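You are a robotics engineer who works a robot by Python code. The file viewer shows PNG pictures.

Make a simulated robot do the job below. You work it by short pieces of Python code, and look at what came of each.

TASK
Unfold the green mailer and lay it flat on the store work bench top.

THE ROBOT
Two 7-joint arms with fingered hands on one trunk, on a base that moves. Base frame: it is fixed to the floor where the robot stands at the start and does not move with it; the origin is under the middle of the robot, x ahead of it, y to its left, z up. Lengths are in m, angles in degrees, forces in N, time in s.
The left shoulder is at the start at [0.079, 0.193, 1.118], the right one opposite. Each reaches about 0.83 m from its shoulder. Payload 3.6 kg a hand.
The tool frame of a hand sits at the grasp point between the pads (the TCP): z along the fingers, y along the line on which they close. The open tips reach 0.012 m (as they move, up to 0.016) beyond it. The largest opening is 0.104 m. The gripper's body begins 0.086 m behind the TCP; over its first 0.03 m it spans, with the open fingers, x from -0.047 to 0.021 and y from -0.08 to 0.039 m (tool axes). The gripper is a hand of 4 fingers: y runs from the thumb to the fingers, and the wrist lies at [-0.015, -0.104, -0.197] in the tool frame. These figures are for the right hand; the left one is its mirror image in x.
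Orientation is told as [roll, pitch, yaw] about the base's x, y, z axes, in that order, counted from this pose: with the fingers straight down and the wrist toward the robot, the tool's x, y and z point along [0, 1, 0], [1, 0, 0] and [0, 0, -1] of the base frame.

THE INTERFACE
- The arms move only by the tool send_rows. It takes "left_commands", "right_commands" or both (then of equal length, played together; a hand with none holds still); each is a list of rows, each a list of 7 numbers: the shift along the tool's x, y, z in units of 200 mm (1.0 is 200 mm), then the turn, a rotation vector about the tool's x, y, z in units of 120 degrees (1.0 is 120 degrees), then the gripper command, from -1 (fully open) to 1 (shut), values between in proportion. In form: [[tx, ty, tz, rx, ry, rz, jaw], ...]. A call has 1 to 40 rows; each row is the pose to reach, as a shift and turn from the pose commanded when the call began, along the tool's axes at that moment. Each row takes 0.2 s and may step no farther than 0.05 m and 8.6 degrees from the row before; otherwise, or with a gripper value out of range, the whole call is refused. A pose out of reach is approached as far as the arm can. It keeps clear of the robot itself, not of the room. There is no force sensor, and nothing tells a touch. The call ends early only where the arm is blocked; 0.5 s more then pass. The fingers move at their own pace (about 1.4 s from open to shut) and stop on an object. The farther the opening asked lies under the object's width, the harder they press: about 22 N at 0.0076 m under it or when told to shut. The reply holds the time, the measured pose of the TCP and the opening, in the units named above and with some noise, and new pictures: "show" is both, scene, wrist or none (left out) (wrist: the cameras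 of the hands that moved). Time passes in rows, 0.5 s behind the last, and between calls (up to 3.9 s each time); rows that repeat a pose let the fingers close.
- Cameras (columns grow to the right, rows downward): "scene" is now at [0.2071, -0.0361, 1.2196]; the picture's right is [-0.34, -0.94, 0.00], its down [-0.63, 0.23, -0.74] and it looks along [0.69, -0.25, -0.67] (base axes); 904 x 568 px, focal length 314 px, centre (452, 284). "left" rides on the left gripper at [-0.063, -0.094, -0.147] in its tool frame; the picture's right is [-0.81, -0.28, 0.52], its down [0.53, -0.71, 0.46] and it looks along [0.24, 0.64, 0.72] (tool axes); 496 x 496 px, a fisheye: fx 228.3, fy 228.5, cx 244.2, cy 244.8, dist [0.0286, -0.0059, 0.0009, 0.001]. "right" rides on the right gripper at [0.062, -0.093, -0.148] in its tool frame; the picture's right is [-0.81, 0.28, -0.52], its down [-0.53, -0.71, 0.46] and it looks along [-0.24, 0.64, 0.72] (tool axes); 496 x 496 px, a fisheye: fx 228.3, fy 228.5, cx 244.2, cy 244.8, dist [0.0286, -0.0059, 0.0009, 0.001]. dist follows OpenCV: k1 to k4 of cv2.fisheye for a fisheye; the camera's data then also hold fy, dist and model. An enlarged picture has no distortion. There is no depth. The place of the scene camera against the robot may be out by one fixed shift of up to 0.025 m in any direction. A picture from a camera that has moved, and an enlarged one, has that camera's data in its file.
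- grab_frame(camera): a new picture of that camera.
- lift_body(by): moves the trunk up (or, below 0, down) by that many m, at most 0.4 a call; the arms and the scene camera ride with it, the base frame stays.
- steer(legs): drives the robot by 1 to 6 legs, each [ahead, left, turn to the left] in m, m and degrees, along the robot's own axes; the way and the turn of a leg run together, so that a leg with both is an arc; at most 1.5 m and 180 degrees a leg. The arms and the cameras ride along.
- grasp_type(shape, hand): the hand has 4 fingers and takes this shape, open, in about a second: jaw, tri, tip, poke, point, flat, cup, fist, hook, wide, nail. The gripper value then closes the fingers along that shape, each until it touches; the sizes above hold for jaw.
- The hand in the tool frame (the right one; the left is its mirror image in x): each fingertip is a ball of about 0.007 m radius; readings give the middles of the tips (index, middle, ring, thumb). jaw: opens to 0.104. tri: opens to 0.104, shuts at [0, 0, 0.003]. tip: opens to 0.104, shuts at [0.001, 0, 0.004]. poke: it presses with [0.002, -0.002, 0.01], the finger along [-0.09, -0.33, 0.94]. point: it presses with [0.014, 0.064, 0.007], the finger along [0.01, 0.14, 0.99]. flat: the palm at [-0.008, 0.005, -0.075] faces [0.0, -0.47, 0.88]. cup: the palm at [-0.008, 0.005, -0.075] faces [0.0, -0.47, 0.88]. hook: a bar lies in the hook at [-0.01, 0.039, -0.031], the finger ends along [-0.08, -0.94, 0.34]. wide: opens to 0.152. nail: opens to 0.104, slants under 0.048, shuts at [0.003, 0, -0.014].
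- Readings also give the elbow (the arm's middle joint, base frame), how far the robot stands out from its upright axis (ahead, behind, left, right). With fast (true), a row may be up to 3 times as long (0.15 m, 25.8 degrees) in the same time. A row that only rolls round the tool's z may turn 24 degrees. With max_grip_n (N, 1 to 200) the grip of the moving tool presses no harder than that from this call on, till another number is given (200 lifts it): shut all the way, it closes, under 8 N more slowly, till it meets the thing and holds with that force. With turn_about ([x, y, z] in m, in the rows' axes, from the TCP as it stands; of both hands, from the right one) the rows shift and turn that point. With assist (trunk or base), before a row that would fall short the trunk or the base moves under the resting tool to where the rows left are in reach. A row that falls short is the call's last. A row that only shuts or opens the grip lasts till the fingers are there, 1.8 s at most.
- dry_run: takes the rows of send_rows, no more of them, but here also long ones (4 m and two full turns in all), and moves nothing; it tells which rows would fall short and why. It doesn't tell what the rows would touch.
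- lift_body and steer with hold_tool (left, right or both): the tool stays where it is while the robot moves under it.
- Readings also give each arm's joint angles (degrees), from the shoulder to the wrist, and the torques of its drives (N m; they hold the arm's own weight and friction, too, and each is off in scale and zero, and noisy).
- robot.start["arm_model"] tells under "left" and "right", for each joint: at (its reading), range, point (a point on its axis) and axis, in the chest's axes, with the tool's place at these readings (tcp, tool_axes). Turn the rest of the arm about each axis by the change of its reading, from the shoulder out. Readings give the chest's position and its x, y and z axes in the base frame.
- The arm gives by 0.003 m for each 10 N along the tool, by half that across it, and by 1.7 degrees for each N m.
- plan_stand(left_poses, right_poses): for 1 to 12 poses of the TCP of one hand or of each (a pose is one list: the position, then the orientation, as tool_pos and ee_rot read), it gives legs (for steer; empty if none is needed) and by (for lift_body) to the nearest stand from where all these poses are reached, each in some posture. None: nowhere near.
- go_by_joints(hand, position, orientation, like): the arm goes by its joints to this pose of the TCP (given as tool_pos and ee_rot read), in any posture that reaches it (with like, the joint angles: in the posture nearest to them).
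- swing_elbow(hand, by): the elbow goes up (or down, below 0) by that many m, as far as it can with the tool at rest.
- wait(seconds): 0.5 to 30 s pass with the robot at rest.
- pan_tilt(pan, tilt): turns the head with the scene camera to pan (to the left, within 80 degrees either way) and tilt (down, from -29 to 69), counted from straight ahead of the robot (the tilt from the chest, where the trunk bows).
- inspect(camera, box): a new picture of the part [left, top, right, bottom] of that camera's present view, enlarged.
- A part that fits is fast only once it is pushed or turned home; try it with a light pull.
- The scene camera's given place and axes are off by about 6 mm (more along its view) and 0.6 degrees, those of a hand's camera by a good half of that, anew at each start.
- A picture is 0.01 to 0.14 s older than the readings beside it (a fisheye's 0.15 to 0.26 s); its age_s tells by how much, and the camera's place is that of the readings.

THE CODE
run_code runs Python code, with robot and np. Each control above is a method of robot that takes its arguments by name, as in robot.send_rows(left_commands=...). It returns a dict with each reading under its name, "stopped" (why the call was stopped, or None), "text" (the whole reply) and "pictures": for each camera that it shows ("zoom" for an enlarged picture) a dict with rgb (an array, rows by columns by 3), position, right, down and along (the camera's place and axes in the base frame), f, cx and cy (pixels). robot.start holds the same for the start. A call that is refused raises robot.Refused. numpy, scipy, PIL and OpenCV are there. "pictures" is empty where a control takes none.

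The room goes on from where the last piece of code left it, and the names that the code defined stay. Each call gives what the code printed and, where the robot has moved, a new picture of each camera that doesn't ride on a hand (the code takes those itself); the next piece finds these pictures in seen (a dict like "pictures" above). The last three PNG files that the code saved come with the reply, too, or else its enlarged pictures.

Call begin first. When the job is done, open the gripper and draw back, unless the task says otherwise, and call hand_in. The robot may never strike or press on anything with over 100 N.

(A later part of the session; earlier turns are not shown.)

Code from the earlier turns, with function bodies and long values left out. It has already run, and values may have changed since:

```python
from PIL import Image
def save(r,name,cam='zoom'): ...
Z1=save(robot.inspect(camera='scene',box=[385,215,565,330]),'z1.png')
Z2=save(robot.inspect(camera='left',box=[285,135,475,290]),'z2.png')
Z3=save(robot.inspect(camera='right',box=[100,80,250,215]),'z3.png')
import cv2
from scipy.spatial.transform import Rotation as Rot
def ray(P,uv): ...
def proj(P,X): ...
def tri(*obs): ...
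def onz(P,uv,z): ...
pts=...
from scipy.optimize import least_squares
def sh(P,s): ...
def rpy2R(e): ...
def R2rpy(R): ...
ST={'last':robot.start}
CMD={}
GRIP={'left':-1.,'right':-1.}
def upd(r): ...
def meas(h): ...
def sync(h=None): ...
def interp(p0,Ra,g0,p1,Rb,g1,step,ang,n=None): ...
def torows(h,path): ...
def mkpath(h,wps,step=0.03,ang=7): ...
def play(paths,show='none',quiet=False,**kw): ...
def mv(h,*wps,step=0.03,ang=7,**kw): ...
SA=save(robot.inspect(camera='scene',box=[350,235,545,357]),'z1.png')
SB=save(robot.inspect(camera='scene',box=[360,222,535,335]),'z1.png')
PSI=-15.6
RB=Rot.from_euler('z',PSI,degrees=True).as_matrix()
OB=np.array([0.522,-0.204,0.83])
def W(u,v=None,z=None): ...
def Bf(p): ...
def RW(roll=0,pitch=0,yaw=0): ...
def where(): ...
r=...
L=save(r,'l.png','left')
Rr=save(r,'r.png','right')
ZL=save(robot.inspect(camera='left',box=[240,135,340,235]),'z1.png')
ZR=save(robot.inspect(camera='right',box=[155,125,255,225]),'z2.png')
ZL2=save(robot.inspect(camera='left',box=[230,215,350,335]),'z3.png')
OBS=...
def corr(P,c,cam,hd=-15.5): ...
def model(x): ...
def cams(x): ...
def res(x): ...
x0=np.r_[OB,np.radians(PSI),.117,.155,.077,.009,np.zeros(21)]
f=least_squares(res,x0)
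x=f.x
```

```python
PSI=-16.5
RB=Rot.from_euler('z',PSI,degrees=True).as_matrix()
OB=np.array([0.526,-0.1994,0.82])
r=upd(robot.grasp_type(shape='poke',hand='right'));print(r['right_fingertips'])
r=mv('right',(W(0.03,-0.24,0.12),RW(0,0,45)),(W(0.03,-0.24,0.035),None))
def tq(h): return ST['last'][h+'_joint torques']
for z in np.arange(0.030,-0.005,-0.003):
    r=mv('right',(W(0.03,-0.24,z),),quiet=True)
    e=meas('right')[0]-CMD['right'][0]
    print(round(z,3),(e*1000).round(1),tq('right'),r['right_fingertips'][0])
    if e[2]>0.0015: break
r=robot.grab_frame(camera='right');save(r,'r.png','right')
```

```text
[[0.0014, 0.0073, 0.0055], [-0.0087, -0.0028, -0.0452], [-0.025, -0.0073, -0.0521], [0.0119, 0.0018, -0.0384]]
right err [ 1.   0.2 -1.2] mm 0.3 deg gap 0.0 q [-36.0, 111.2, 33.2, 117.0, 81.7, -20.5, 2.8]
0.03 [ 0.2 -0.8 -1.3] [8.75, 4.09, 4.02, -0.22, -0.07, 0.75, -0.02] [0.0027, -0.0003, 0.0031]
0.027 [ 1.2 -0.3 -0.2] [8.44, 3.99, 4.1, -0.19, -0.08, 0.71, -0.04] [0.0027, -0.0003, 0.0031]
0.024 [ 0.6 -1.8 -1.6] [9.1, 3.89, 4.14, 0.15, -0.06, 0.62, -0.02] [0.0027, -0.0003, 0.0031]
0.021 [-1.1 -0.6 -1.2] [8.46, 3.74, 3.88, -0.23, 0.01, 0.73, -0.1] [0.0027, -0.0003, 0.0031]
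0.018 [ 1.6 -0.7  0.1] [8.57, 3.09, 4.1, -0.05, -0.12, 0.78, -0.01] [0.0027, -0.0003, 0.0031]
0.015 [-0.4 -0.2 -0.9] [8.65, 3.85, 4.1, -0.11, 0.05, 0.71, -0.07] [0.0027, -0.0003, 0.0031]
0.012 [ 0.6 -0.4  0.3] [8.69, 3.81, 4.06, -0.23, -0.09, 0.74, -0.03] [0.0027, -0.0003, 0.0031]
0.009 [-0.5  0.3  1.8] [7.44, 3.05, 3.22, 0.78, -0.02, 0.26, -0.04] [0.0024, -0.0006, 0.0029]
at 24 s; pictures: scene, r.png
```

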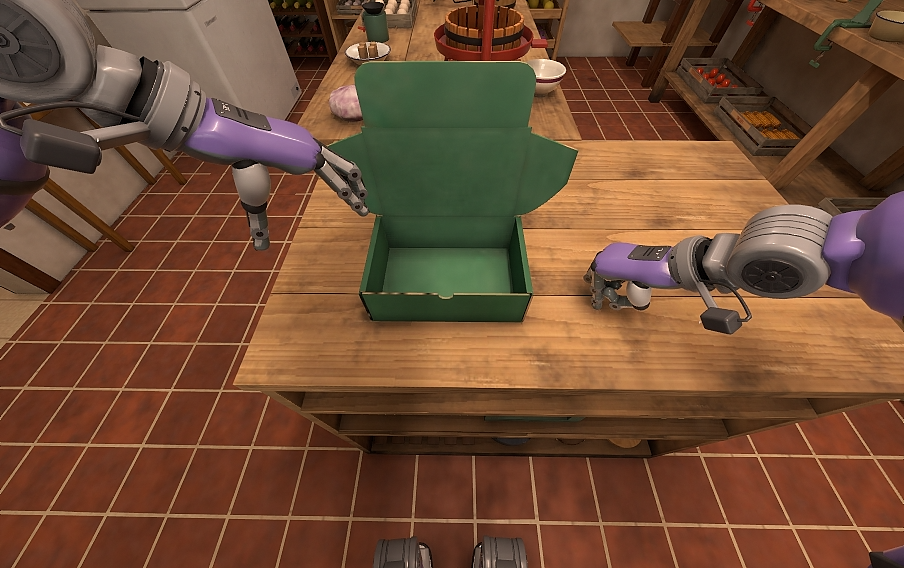

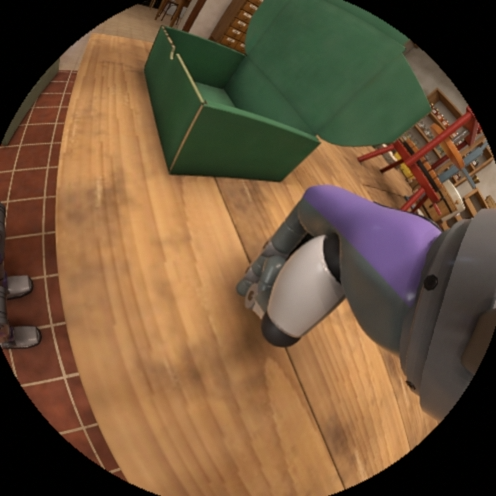

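```python
RC=r['pictures']['right']
SC=seen['scene']
r=mv('right',(W(0.03,-0.24,0.13),))
res0=res
def res2(x): return np.r_[res0(x),(x[2]-0.8205)/0.0004]
f=least_squares(res2,x);x=f.x;CAL=cams(x);print(x[:8],np.degrees(x[3]),CAL)
OB=x[:3].copy();PSI=np.degrees(x[3]);RB=Rot.from_euler('z',PSI,degrees=True).as_matrix()
def C(P,cam): return corr(P,CAL[cam],cam,ST['last']['robot x, y, heading'][2])
def T(*obs):
    X,e=tri(*obs);return Bf(X),e
sc=C(SC,'scene');rc=C(RC,'right');rr=C(Rr,'right');ll=C(L,'left')
print('dust flap R tip',T((sc,(577,149)),(rc,(430,104)),(ll,(215,109))))
print('lid top R',T((sc,(531,128)),(rc,(406,48))))
print('lid top L',T((sc,(364,127)),(rr,(293,111))))
print('tuck R',T((sc,(530,63)),(ll,(173,89))),'tuck L',T((sc,(361,63)),(rr,(326,85))))
for n,uv in {'FL':(234,384),'F':(880,394),'BR':(732,141),'B':(590,141)}.items(): print(n,Bf(onz(sc,uv,OB[2])))
AM=robot.start['arm_model']
def fk(h,q,r=None):
    r=r or ST['last'];m=AM[h];Rc=np.array(r['chest axes']).T;pc=np.array(r['chest position'])
    R=np.eye(3);t=np.zeros(3);P=[];A=[];Rs=[]
    for i in range(7):
        a=np.array(m['axis'][i]);a/=np.linalg.norm(a);p=np.array(m['point'][i])
        P.append(pc+Rc@(R@p+t));A.append(Rc@R@a)
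        Ri=Rot.from_rotvec(a*np.radians(q[i]-m['at'][i])).as_matrix()
        t=R@(p-Ri@p)+t;R=R@Ri;Rs.append(Rc@R)
    return np.array(P),np.array(A),pc+Rc@(R@np.array(m['tcp'])+t),Rc@R@np.array(m['tool_axes']).T,Rs
for h in ('left','right'):
    P,A,p,R,_=fk(h,ST['last'][h+'_joint angles']);print(p-meas(h)[0],Rot.from_matrix(R.T@meas(h)[1]).as_rotvec(degrees=True))
BASE={}
def tare(h): BASE[h]=np.array(tq(h))
SIG=np.array([.5,.5,.25,.3,.08,.06,.05])
def force(h,tip=(0,0,0.005)):
    P,A,p,R,_=fk(h,ST['last'][h+'_joint angles']);c=p+R@np.array(tip)
    J=np.cross(A,c-P);d=np.array(tq(h))-BASE[h]
    F=np.linalg.lstsq(J/SIG[:,None],d/SIG,rcond=None)[0]
    return (RB.T@F).round(1)   # force the hand exerts, bench axes
```

```text
right err [ 0.1 -0.2 -1.1] mm 0.4 deg gap 0.0 q [-21.4, 104.7, 37.8, 121.7, 94.6, -37.8, -4.1]
[ 0.5261 -0.1991  0.8204 -0.2909  0.1196  0.1553  0.0792  0.0085] -16.667801886445858 {'scene': array([ 0.007 , -0.0036,  0.0004,  0.0022, -0.0001,  0.0101,  0.0008, -0.0032,  0.0015]), 'left': array([-0.0062, -0.0002, -0.0077, -0.0022, -0.0014, -0.0035]), 'right': array([-0.0007,  0.0037,  0.0008, -0.0026, -0.0016, -0.0036])}
dust flap R tip (array([ 0.1609, -0.1735,  0.2005]), [0.0044, 0.0019, 0.0036])
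lid top R (array([ 0.157 , -0.1093,  0.2292]), [0.0029, 0.0029])
lid top L (array([0.1542, 0.1047, 0.2283]), [0.0009, 0.0009])
tuck R (array([ 0.1512, -0.0918,  0.2958]), [0.0046, 0.0046]) tuck L (array([0.1597, 0.0927, 0.2974]), [0.0004, 0.0004])
FL [-0.1012  0.2972  0.    ]
F [-0.1048 -0.5928  0.    ]
BR [ 0.5163 -0.7005  0.    ]
B [ 0.5151 -0.3474  0.    ]
[ 0.0006 -0.0016 -0.0007] [-0.081   0.084  -0.0011]
[ 0.0001 -0.0023  0.0012] [ 0.0247 -0.1381 -0.1473]
at 25 s; pictures: scene
```

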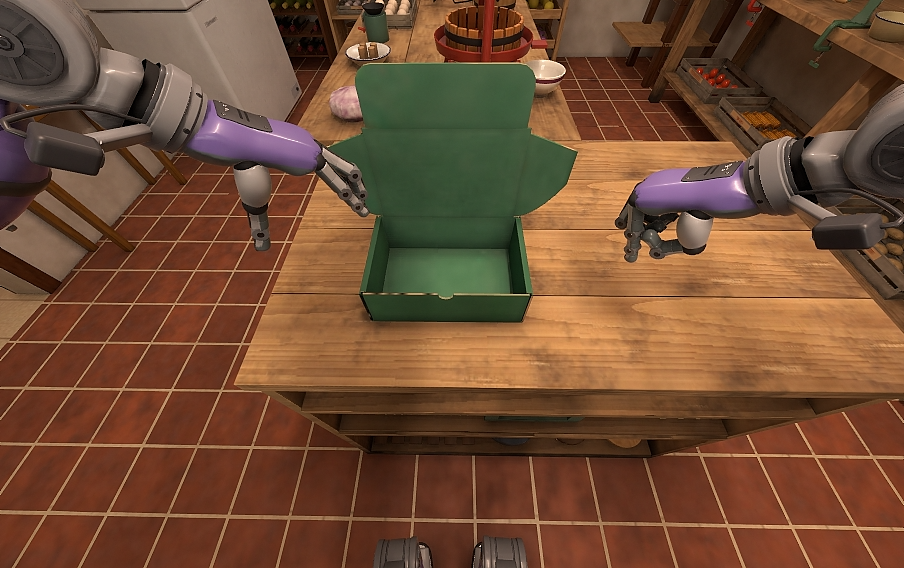

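```python
r=upd(robot.grasp_type(shape='poke',hand='left'))
r=mv('left',(W(0.075,0.02,0.15),RW(0,0,-75)),(W(0.075,0.02,0.02),None))
r=mv('left',(W(0.075,0.02,0.016),),quiet=True);tare('left')
for z in (0.012,0.010,0.008,0.006):
    r=mv('left',(W(0.075,0.02,z),),quiet=True);print(z,Bf(meas('left')[0]),force('left'))
r=mv('right',(W(0.07,-0.092,0.13),RW(0,0,85)),(W(0.07,-0.092,0.062),None),show='wrist')
save(r,'r.png','right')
save(robot.inspect(camera='scene',box=[340,190,580,340]),'z1.png');
```

```text
left err [-2.   1.6 -3.5] mm 0.3 deg gap 0.0 q [78.2, 31.9, -60.9, 95.9, 72.9, -64.4, -25.5]
0.012 [0.0728 0.0181 0.0129] [ 0.8 -0.  -5.2]
0.01 [0.0729 0.0204 0.0126] [ 2.2 -0.2 -6.9]
0.008 [0.073  0.0201 0.0125] [  1.6   0.3 -12.5]
0.006 [0.073  0.0202 0.0126] [  3.1  -1.2 -16.7]
right err [ 0.4 -0.3  0.8] mm 0.2 deg gap 0.0 q [-53.1, 136.6, 58.8, 97.9, 126.5, -36.6, -53.9]
at 35 s; pictures: scene, r.png, z1.png
```

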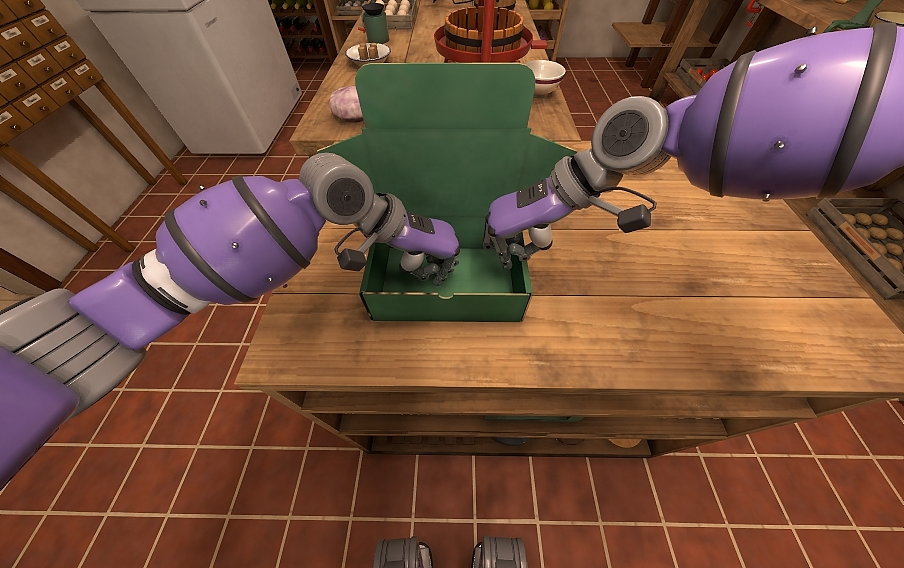

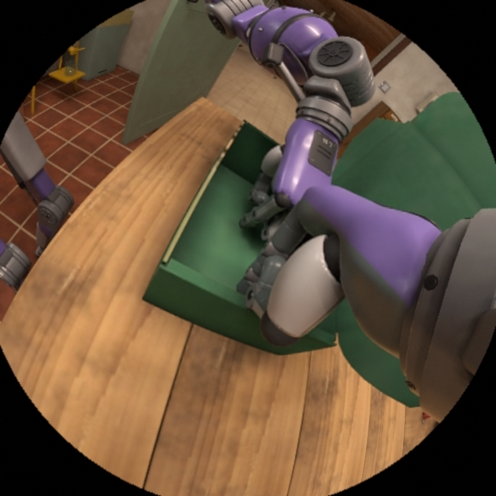

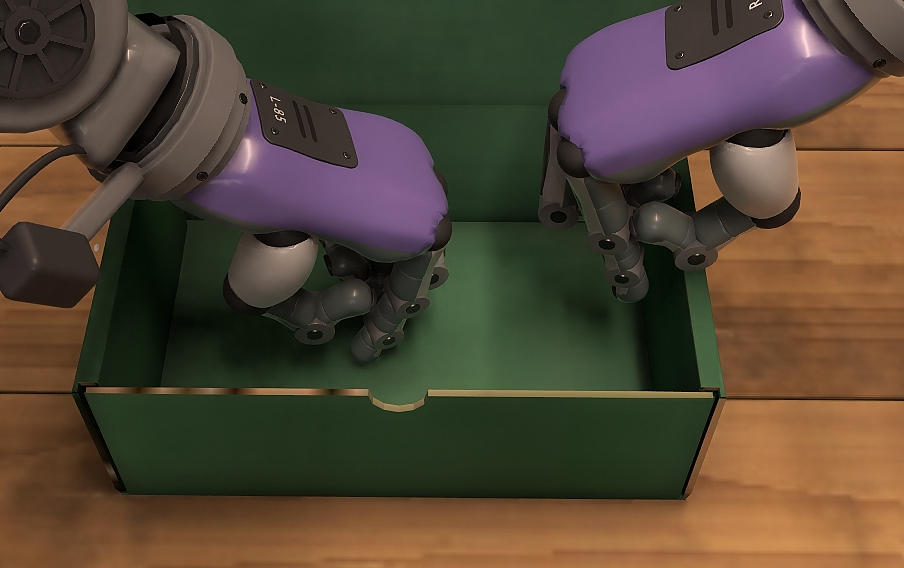

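```python
r=mv('right',(W(0.07,-0.098,0.069),),quiet=True);tare('right')
for v in np.arange(-0.101,-0.1135,-0.002):
    r=mv('right',(W(0.07,v,0.069),),quiet=True);F=force('right');print(round(v,4),Bf(meas('right')[0]),F,force('left'),r['right_fingertips'][0])
    if abs(F[1])>6: break
save(robot.inspect(camera='scene',box=[440,200,570,330]),'z1.png');
```

```text
-0.101 [ 0.0693 -0.1008  0.0681] [ 0.   0.1 -0.4] [  4.2  -2.6 -17.6] [0.0014, -0.001, 0.0028]
-0.103 [ 0.071  -0.1028  0.0684] [ 0.2 -0.2 -0.5] [  3.4  -1.6 -17.6] [0.0016, -0.0004, 0.0025]
-0.105 [ 0.0695 -0.1064  0.0679] [ 0.5 -0.5 -0.4] [  1.7   0.5 -15. ] [0.0024, 0.0035, 0.0038]
-0.107 [ 0.0694 -0.1068  0.0675] [ 0.  -2.6 -0.7] [  1.7   1.3 -15.5] [0.002, 0.0024, 0.0042]
-0.109 [ 0.0694 -0.1079  0.0669] [ 0.8 -3.5 -1.1] [ -0.1   3.2 -14.2] [0.0016, 0.0034, 0.0042]
-0.111 [ 0.0693 -0.1091  0.0683] [ 1.  -4.9  0.1] [  0.    2.9 -11.7] [0.0023, 0.0056, 0.0043]
-0.113 [ 0.0692 -0.11    0.0686] [ 0.4 -6.9 -0.7] [ -0.4   3.3 -10.5] [0.0012, 0.0052, 0.0037]
at 40 s; pictures: scene, z1.png
```

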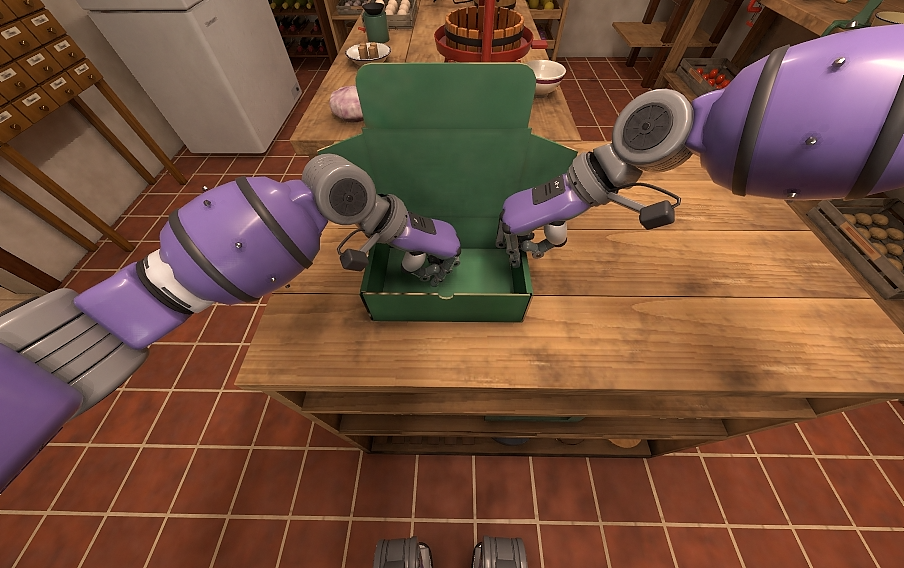

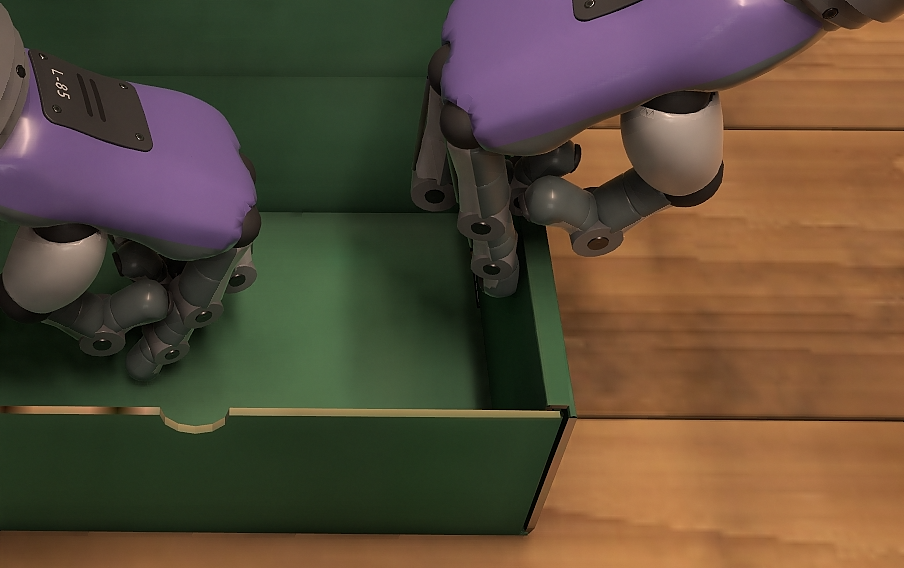

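```python
def tile(ims,name,cols=3,w=450):
    ims=[cv2.resize(i,(w,int(i.shape[0]*w/i.shape[1])),interpolation=cv2.INTER_AREA) for i in ims]
    while len(ims)%cols: ims.append(ims[0]*0)
    Image.fromarray(np.vstack([np.hstack(ims[i:i+cols]) for i in range(0,len(ims),cols)])).save(name)
def zoom(box,cam='scene'): return robot.inspect(camera=cam,box=box)['pictures']['zoom']
ims=[]
for z in np.arange(0.072,0.085,0.0025):
    r=mv('right',(W(0.07,-0.114,z),),quiet=True);F=force('right');print(round(z,4),Bf(meas('right')[0]),F,force('left'),r['right_fingertips'][0])
    ims.append(zoom([470,225,560,325])['rgb'][:,200:704])
tile(ims,'t.png')
```

```text
0.072 [ 0.0707 -0.1125  0.0705] [-0.6 -4.2  1.8] [  1.9   1.2 -10.3] [0.0069, -0.0006, 0.0026]
0.0745 [ 0.0693 -0.1134  0.073 ] [ 0.6 -3.5  1.6] [ 0.6  0.  -8.8] [0.0029, -0.0032, 0.0012]
0.077 [ 0.0697 -0.1131  0.0735] [ 0.3 -2.7  1.5] [ 1.7 -1.2 -9.1] [0.0033, -0.0012, 0.0017]
0.0795 [ 0.071  -0.1148  0.0766] [ 0.2 -2.2  1.4] [ 1.  -0.1 -9.1] [0.0018, -0.0019, 0.0018]
0.082 [ 0.0707 -0.1141  0.0822] [ 0.2 -0.1 -0.8] [ 1.3 -0.7 -9. ] [0.0036, -0.0001, 0.003]
0.0845 [ 0.0711 -0.1132  0.0833] [-0.1  0.3 -0.1] [ 1.2 -0.4 -9.1] [0.0025, 0.0, 0.004]
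at 45 s; pictures: scene, t.png
```

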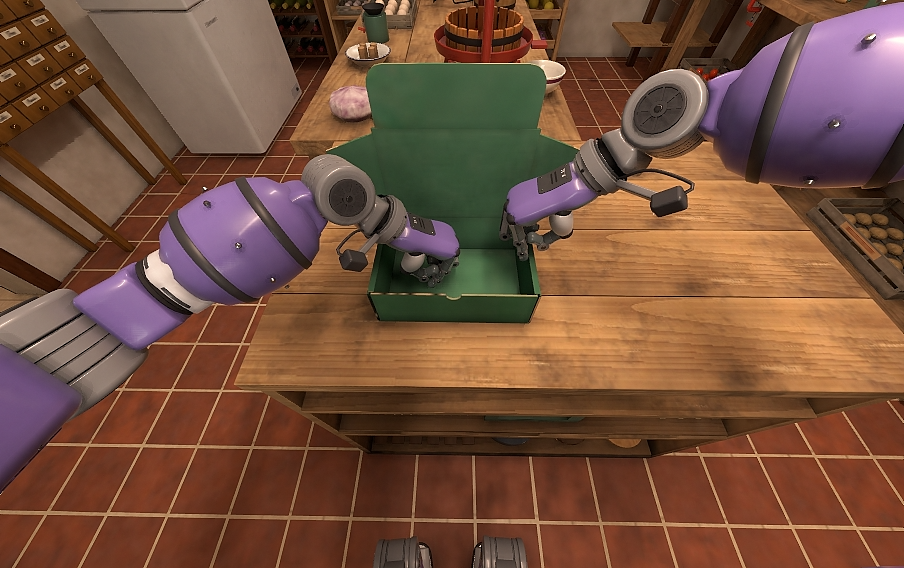

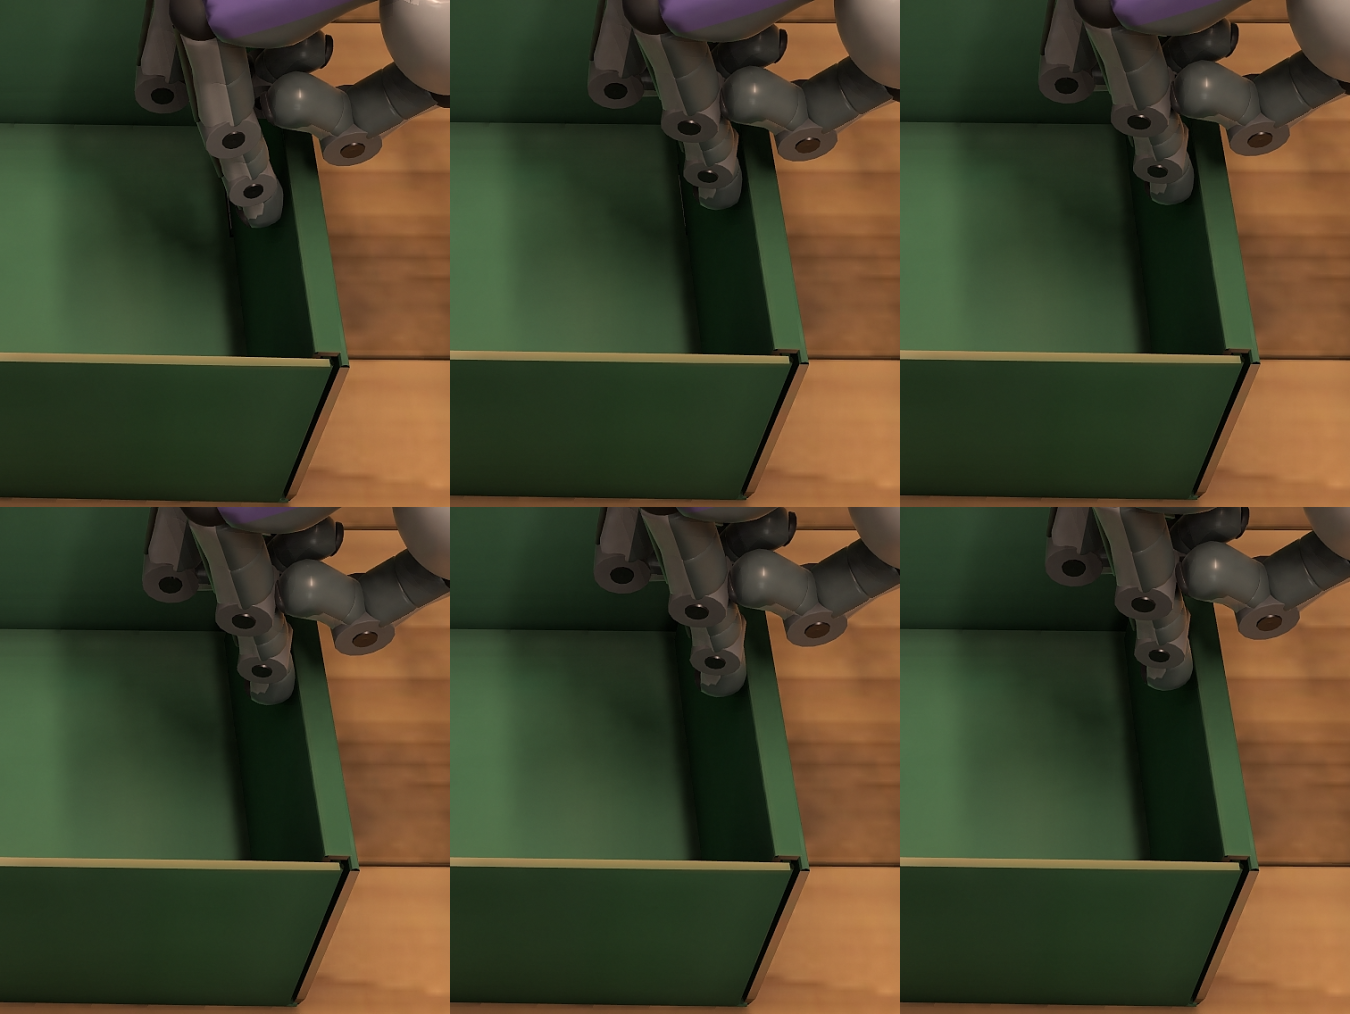

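```python
r=mv('right',(W(0.07,-0.10,0.09),),(W(0.05,-0.13,0.16),),(W(0.02,-0.15,0.19),RW(0,0,0)))
r=mv('left',(W(0.075,0.02,0.14),),(W(0.04,0.22,0.15),))
r=upd(robot.grasp_type(shape='wide',hand='right'));GRIP['right']=-1
for g in (-1,-0.8,-0.6,-0.4):
    r=mv('right',(None,None,g),quiet=True);r=mv('right',(None,None,g),quiet=True);print(g,r['right_finger_gap'],r['right_fingertips'])
r=robot.grab_frame(camera='left');save(r,'l.png','left')
SD=save(robot.inspect(camera='scene',box=[350,200,560,332]),'z1.png')
```

```text
right err [ 1.2 -0.7  0.3] mm 0.3 deg gap 0.0 q [-17.0, 131.8, 44.8, 138.2, 62.8, -61.5, 96.0]
left err [-0.   0.9 -0.5] mm 0.4 deg gap 0.0 q [79.3, 61.6, -42.5, 105.6, 100.4, -78.5, -40.2]
-1 0.1517 [[0.0061, 0.0813, -0.0139], [-0.0109, 0.0834, -0.0131], [-0.0276, 0.0835, -0.0165], [0.0003, -0.0842, -0.0147]]
-0.8 0.1386 [[0.0055, 0.0745, -0.0082], [-0.0106, 0.0748, -0.006], [-0.0273, 0.0761, -0.0111], [0.001, -0.0762, -0.0077]]
-0.6 0.1218 [[0.0058, 0.0677, -0.0014], [-0.0106, 0.0677, -0.0009], [-0.0274, 0.068, -0.0062], [0.0008, -0.0675, -0.0033]]
-0.4 0.1064 [[0.0066, 0.0605, 0.0027], [-0.0117, 0.0602, 0.0027], [-0.027, 0.061, -0.0014], [0.0006, -0.0612, 0.0014]]
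at 59 s; pictures: scene, l.png, z1.png
```

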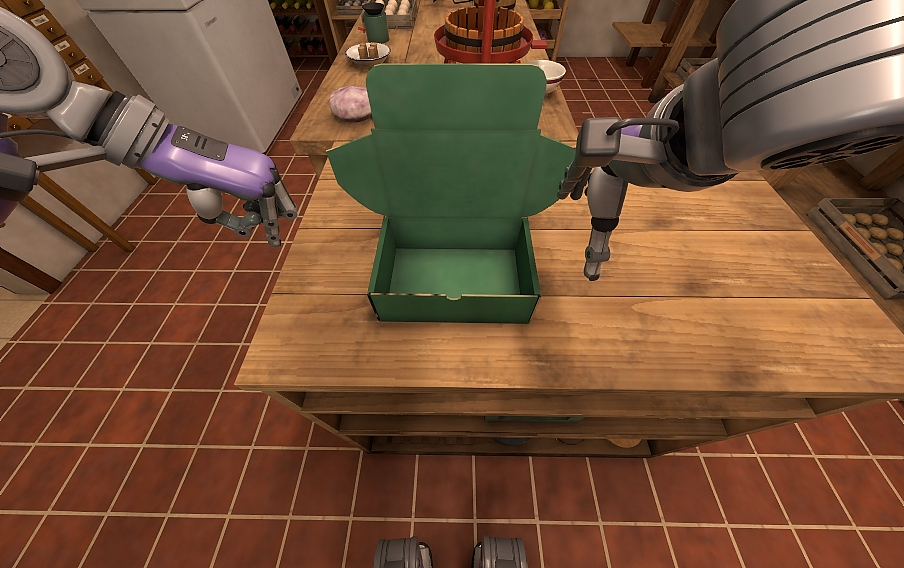

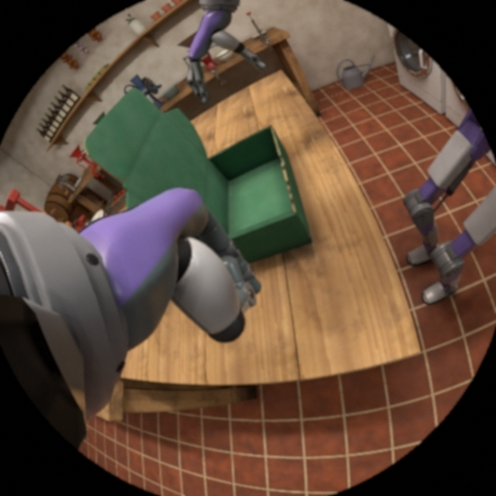

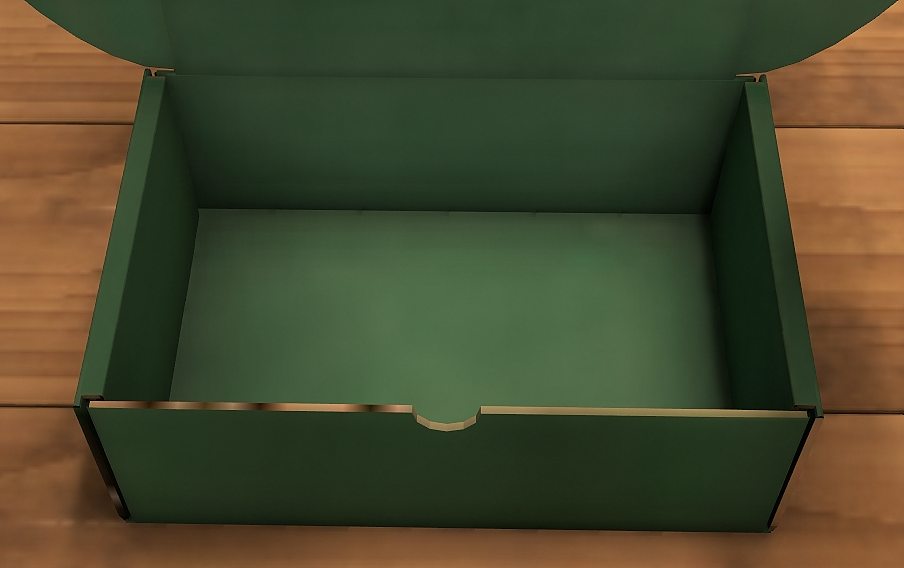

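```python
ql=ST['last']['left_joint angles']
P,A,p,R,_=fk('right',ql);print(Bf(p),R2rpy(RB.T@R),Bf(P[3]));where()
print('chest',Bf(ST['last']['chest position']),'robot',Bf([*ST['last']['robot x, y, heading'][:2],0]))
sd=C(SD,'scene')
for n,uv,z in (('FLb',(126,521),.001),('FRb',(772,531),.001),('FLt',(75,406),.079),('FRt',(823,417),.079),('BLt',(145,70),.079),('BRt',(766,77),.079)): print(n,Bf(onz(sd,uv,OB[2]+z)))
```

```text
[ 0.0479 -0.2143  0.1486] [ 0.4288  0.4192 77.5003] [-0.1996 -0.4594  0.2711]
left [0.04   0.2206 0.1495] [ -0.3   0.4 -74.9] elbow [-0.2198  0.4524  0.2693]
right [ 0.0213 -0.1503  0.1898] [-0.1 -0.2 -0. ] elbow [-0.178  -0.4136  0.5017]
chest [-0.3717 -0.0059  0.366 ] robot [-0.4215 -0.0059 -0.8204]
FLb [0.0006 0.108  0.001 ]
FRb [-0.0012 -0.1297  0.001 ]
FLt [0.0002 0.1091 0.079 ]
FRt [-0.0017 -0.1306  0.079 ]
BLt [0.1561 0.1081 0.079 ]
BRt [ 0.1539 -0.1321  0.079 ]
at 59 s; pictures: none, as the robot has not moved
```

```python
r=mv('right',(W(0.02,-0.2,0.17),RW(0,0,20)))
r=upd(robot.swing_elbow(hand='right',by=-0.25));print(r['stopped'],r['right_joint angles']);where();sync('right')
VC=-0.011
r=mv('right',(W(0.05,-0.06,0.15),RW(0,0,0)),(W(0.077,-0.04,0.11),))
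r=mv('left',(W(0.03,0.2,0.13),RW(0,0,-65)),show='wrist');where()
save(r,'l.png','left');
```

```text
right err [ 0.5 -0.7 -0.3] mm 0.3 deg gap 0.1064 q [-10.9, 114.2, 33.4, 135.4, 66.0, -46.0, 57.1]
None [-59.6, 104.8, 90.0, 135.6, 65.9, -64.4, 47.5]
left [0.0394 0.2205 0.1484] [ -0.3   0.4 -74.9] elbow [-0.2202  0.4563  0.2724]
right [ 0.0211 -0.1999  0.1698] [-0.  -0.1 20. ] elbow [-0.237  -0.4892  0.3563]
right err [-1.2  1.4 -0.3] mm 0.1 deg gap 0.1064 q [-65.4, 146.7, 84.0, 119.4, 46.8, -84.4, 91.4]
left err [-1.1 -0.  -0.7] mm 0.3 deg gap 0.0 q [75.4, 64.1, -43.8, 114.0, 92.7, -69.7, -25.9]
left [0.029  0.1996 0.1293] [ -0.2   0.2 -64.8] elbow [-0.2373  0.4601  0.2682]
right [ 0.0754 -0.0392  0.1095] [-0.1 -0.1 -0. ] elbow [-0.0693 -0.3439  0.3395]
at 65 s; pictures: scene, l.png
```

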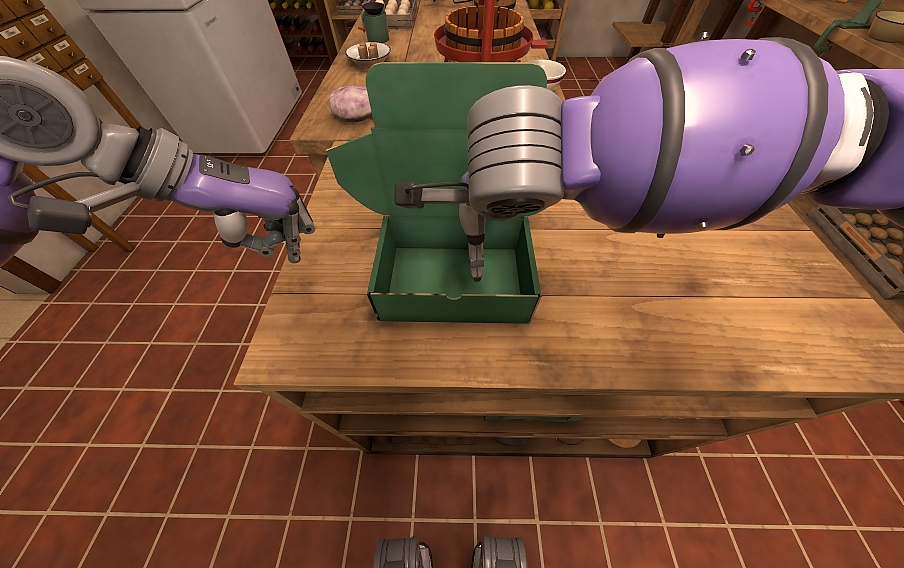

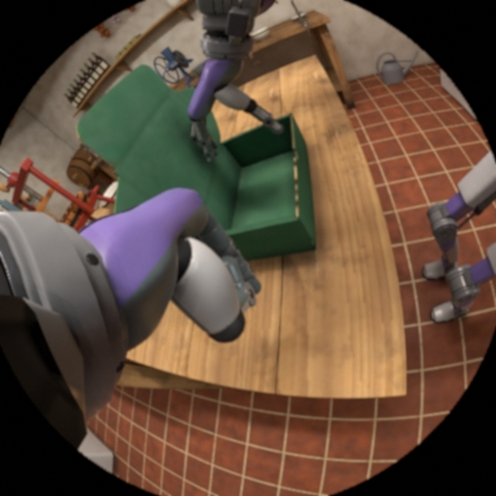

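```python
r=mv('right',(W(0.02,-0.1,0.17),),(W(-0.02,-0.30,0.20),RW(0,0,45)))
def gj(h,p,R,like=None):
    kw={} if like is None else {'like':list(like)}
    r=upd(robot.go_by_joints(hand=h,position=list(p),orientation=list(R2rpy(R)),**kw));print(r['stopped'],r[h+'_joint angles']);CMD[h]=(np.array(p),R);return r
r=gj('right',W(-0.02,-0.30,0.20),RW(0,0,45),[70,70,-40,115,90,-75,0]);where()
r=mv('right',(W(0.02,-0.15,0.16),RW(0,0,10)),(W(0.05,-0.05,0.15),RW(0,0,0)),(W(0.077,-0.03,0.11),))
```

```text
right err [-1.5  0.3  0.5] mm 0.5 deg gap 0.1064 q [-39.4, 84.5, 75.6, 125.8, 102.4, -62.1, -14.4]
None [-66.4, 85.6, 98.5, 124.9, 102.9, -58.7, -15.5]
left [0.0289 0.2009 0.1251] [ -0.3   0.3 -65. ] elbow [-0.2362  0.4586  0.2717]
right [-0.0207 -0.3011  0.1974] [ 0.4  0.1 45.2] elbow [-0.3402 -0.5129  0.3699]
right err [ 1.8 -0.7 -0.7] mm 0.3 deg gap 0.1064 q [82.7, 26.7, -63.6, 116.8, 29.0, -100.4, 69.2]
at 77 s; pictures: scene
```

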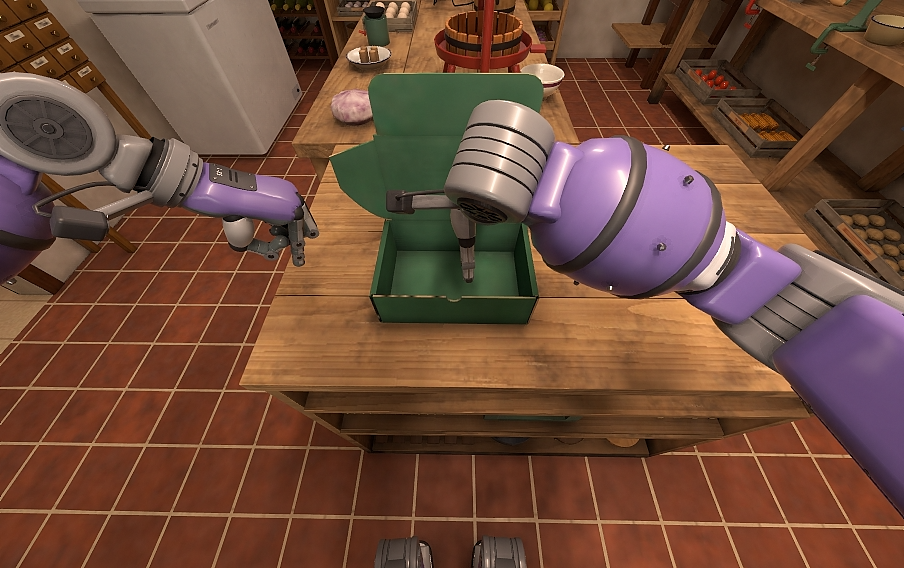

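```python
r=mv('right',(W(0.0765,-0.035,0.058),),step=0.02)
ims=[]
for g in (-0.6,-0.7,-0.8):
    r=mv('right',(None,None,g),quiet=True);r=mv('right',(None,None,g),quiet=True);print(g,r['right_finger_gap'],r['right_fingertips'])
    ims.append(zoom([355,205,555,331])['rgb'])
    ims.append(cv2.resize(zoom([190,100,340,270],'left')['rgb'],(904,568)))
tile(ims,'t.png',2,700)
```

```text
right err [ 0.2  0.5 -1.3] mm 0.2 deg gap 0.1064 q [77.2, 28.1, -66.4, 114.5, 23.2, -94.2, 69.9]
-0.6 0.1208 [[0.0061, 0.0621, 0.0009], [-0.0116, 0.0696, -0.0003], [-0.0273, 0.0688, -0.0048], [0.002, -0.069, -0.0048]]
-0.7 0.1164 [[0.0057, 0.0709, -0.0052], [-0.012, 0.067, -0.0021], [-0.0272, 0.0721, -0.0073], [-0.001, -0.0733, -0.0056]]
-0.8 0.1386 [[0.0053, 0.0747, -0.0081], [-0.0113, 0.0709, -0.0054], [-0.0275, 0.0763, -0.0101], [-0.0005, -0.0699, -0.0052]]
at 83 s; pictures: scene, t.png
```

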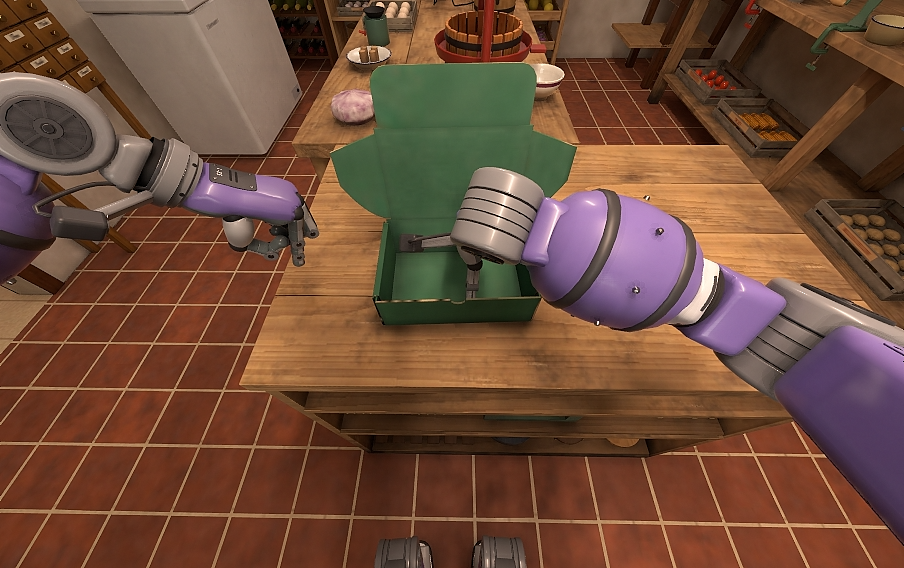

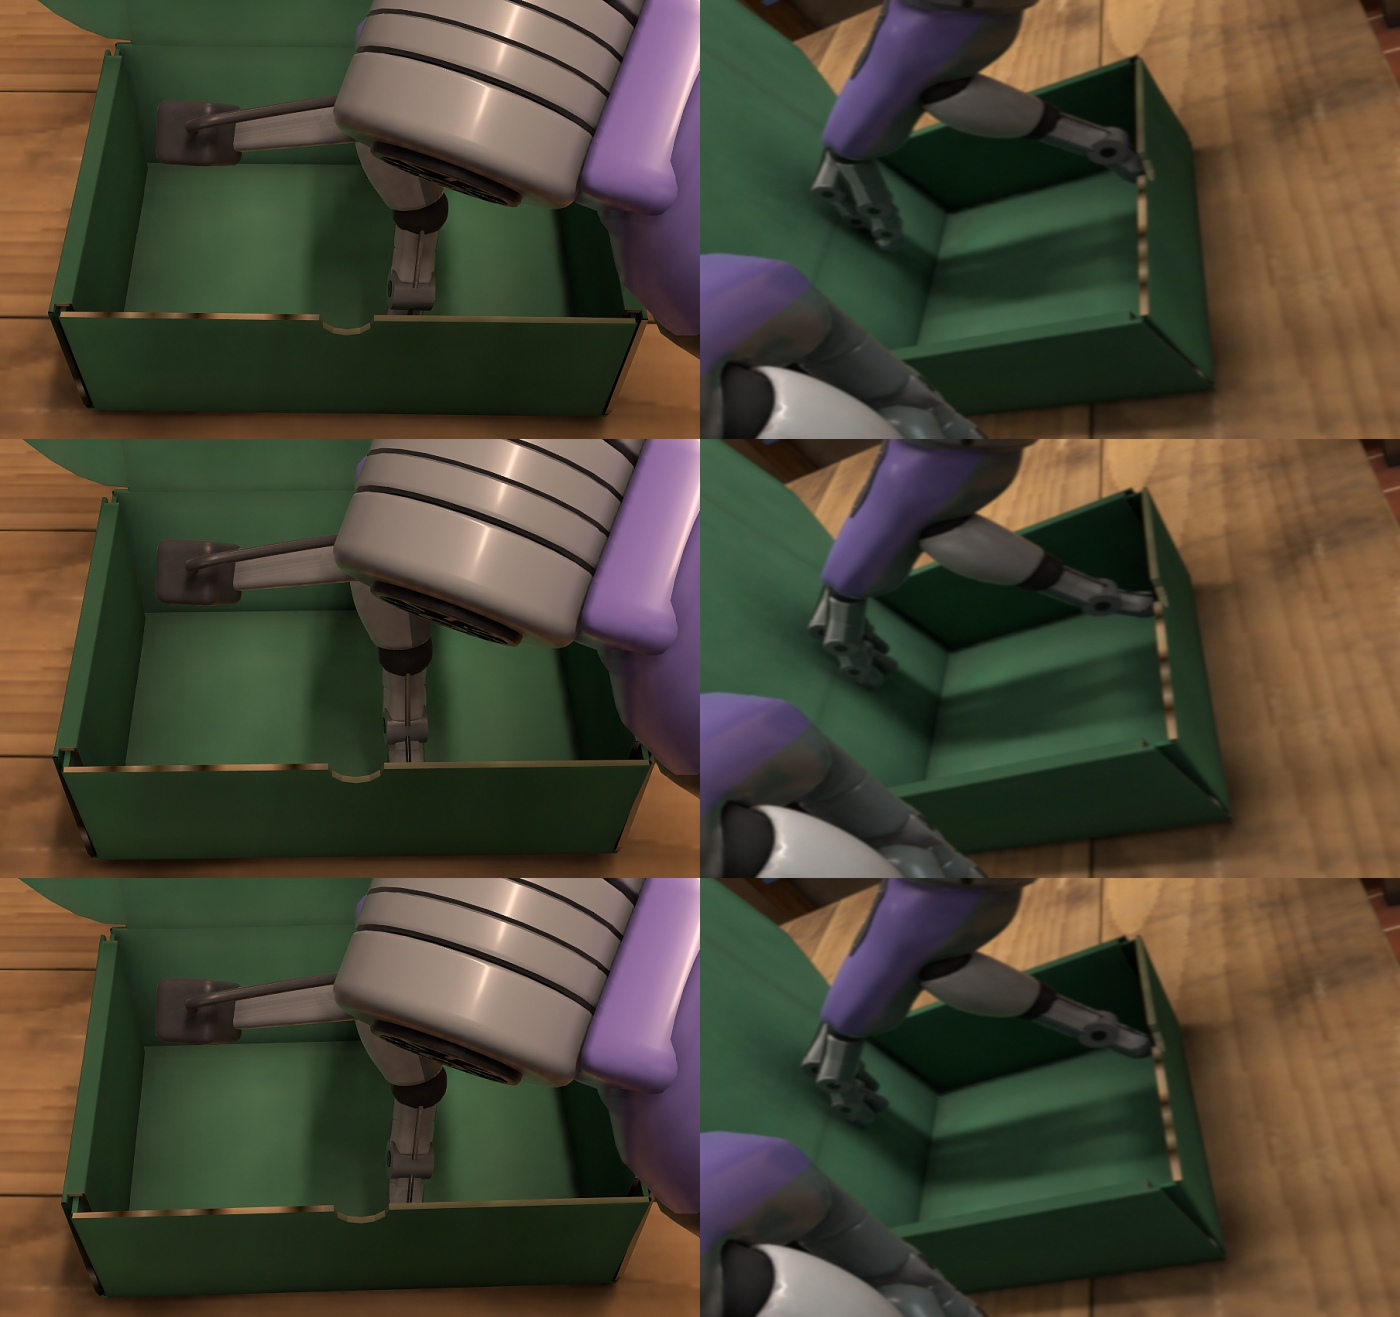

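```python
for i in range(3):
    r=upd(robot.wait(seconds=0.5));print(r['right_finger_gap'],r['right_fingertips'])
Image.fromarray(zoom([350,215,440,330])['rgb']).save('z1.png')
Image.fromarray(zoom([230,105,320,195],'left')['rgb']).save('z2.png')
r=robot.grab_frame(camera='right');save(r,'r.png','right');
```

```text
0.1194 [[0.0062, 0.0741, -0.0066], [-0.0108, 0.0707, -0.0032], [-0.0275, 0.0763, -0.0101], [-0.0017, -0.0713, -0.0036]]
0.1428 [[0.0056, 0.072, -0.0072], [-0.0106, 0.0692, -0.0039], [-0.0275, 0.0763, -0.0101], [-0.0055, -0.0717, -0.0076]]
0.143 [[0.0057, 0.073, -0.0072], [-0.0116, 0.0708, -0.0033], [-0.0275, 0.0763, -0.0101], [-0.0034, -0.0719, -0.008]]
at 85 s; pictures: scene, z1.png, z2.png, r.png
```

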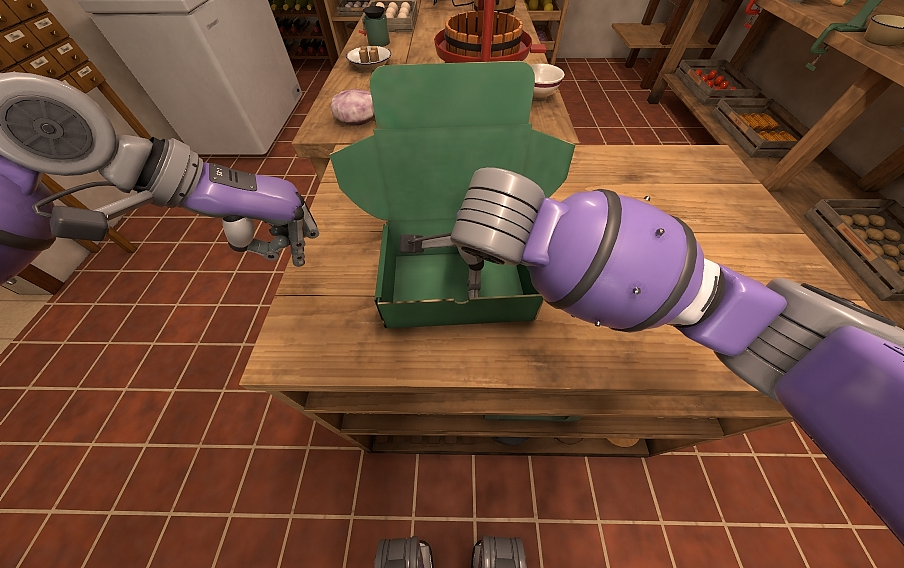

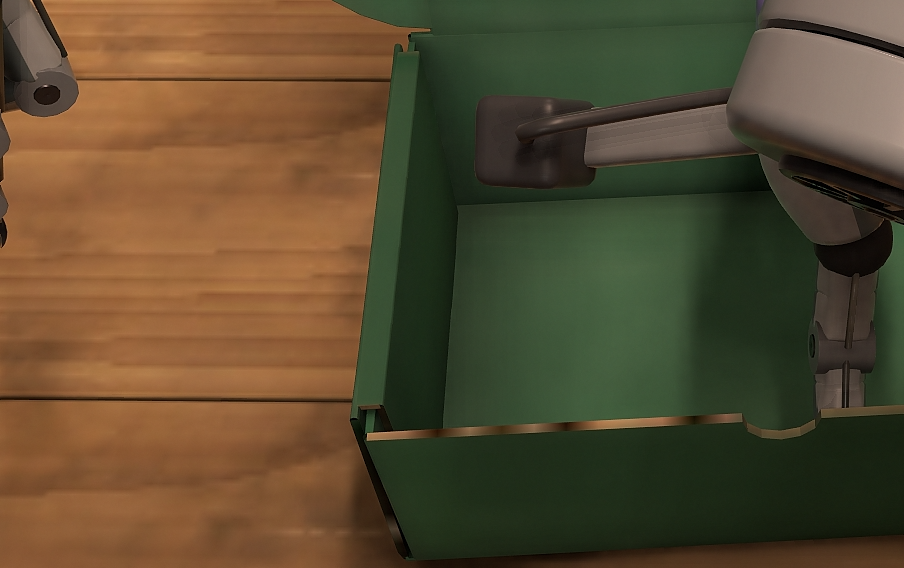

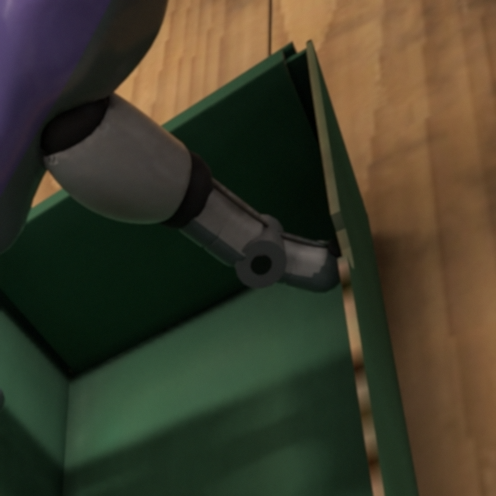

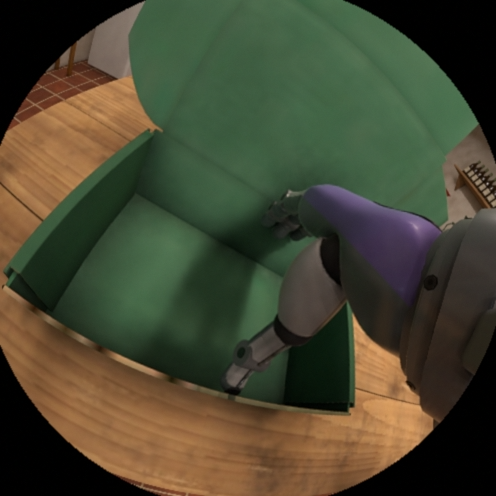

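```python
ims=[]
for g in (-0.9,-1.0):
    r=mv('right',(None,None,g),quiet=True);print(g,r['right_finger_gap'],r['right_fingertips'])
    ims.append(zoom([355,205,555,331])['rgb'])
    ims.append(cv2.resize(zoom([0,110,370,430],'right')['rgb'],(904,568)))
tile(ims,'t.png',2,700)
Image.fromarray(zoom([350,215,440,330])['rgb']).save('z1.png')
Image.fromarray(zoom([230,105,320,195],'left')['rgb']).save('z2.png')
```

```text
-0.9 0.1463 [[0.0072, 0.0786, -0.0107], [-0.0109, 0.0752, -0.0079], [-0.0265, 0.0797, -0.0148], [0.0009, -0.067, -0.005]]
-1.0 0.1486 [[0.0062, 0.0812, -0.0152], [-0.0109, 0.0803, -0.0105], [-0.0278, 0.0847, -0.0184], [0.0011, -0.063, -0.0028]]
at 87 s; pictures: scene, t.png, z1.png, z2.png
```

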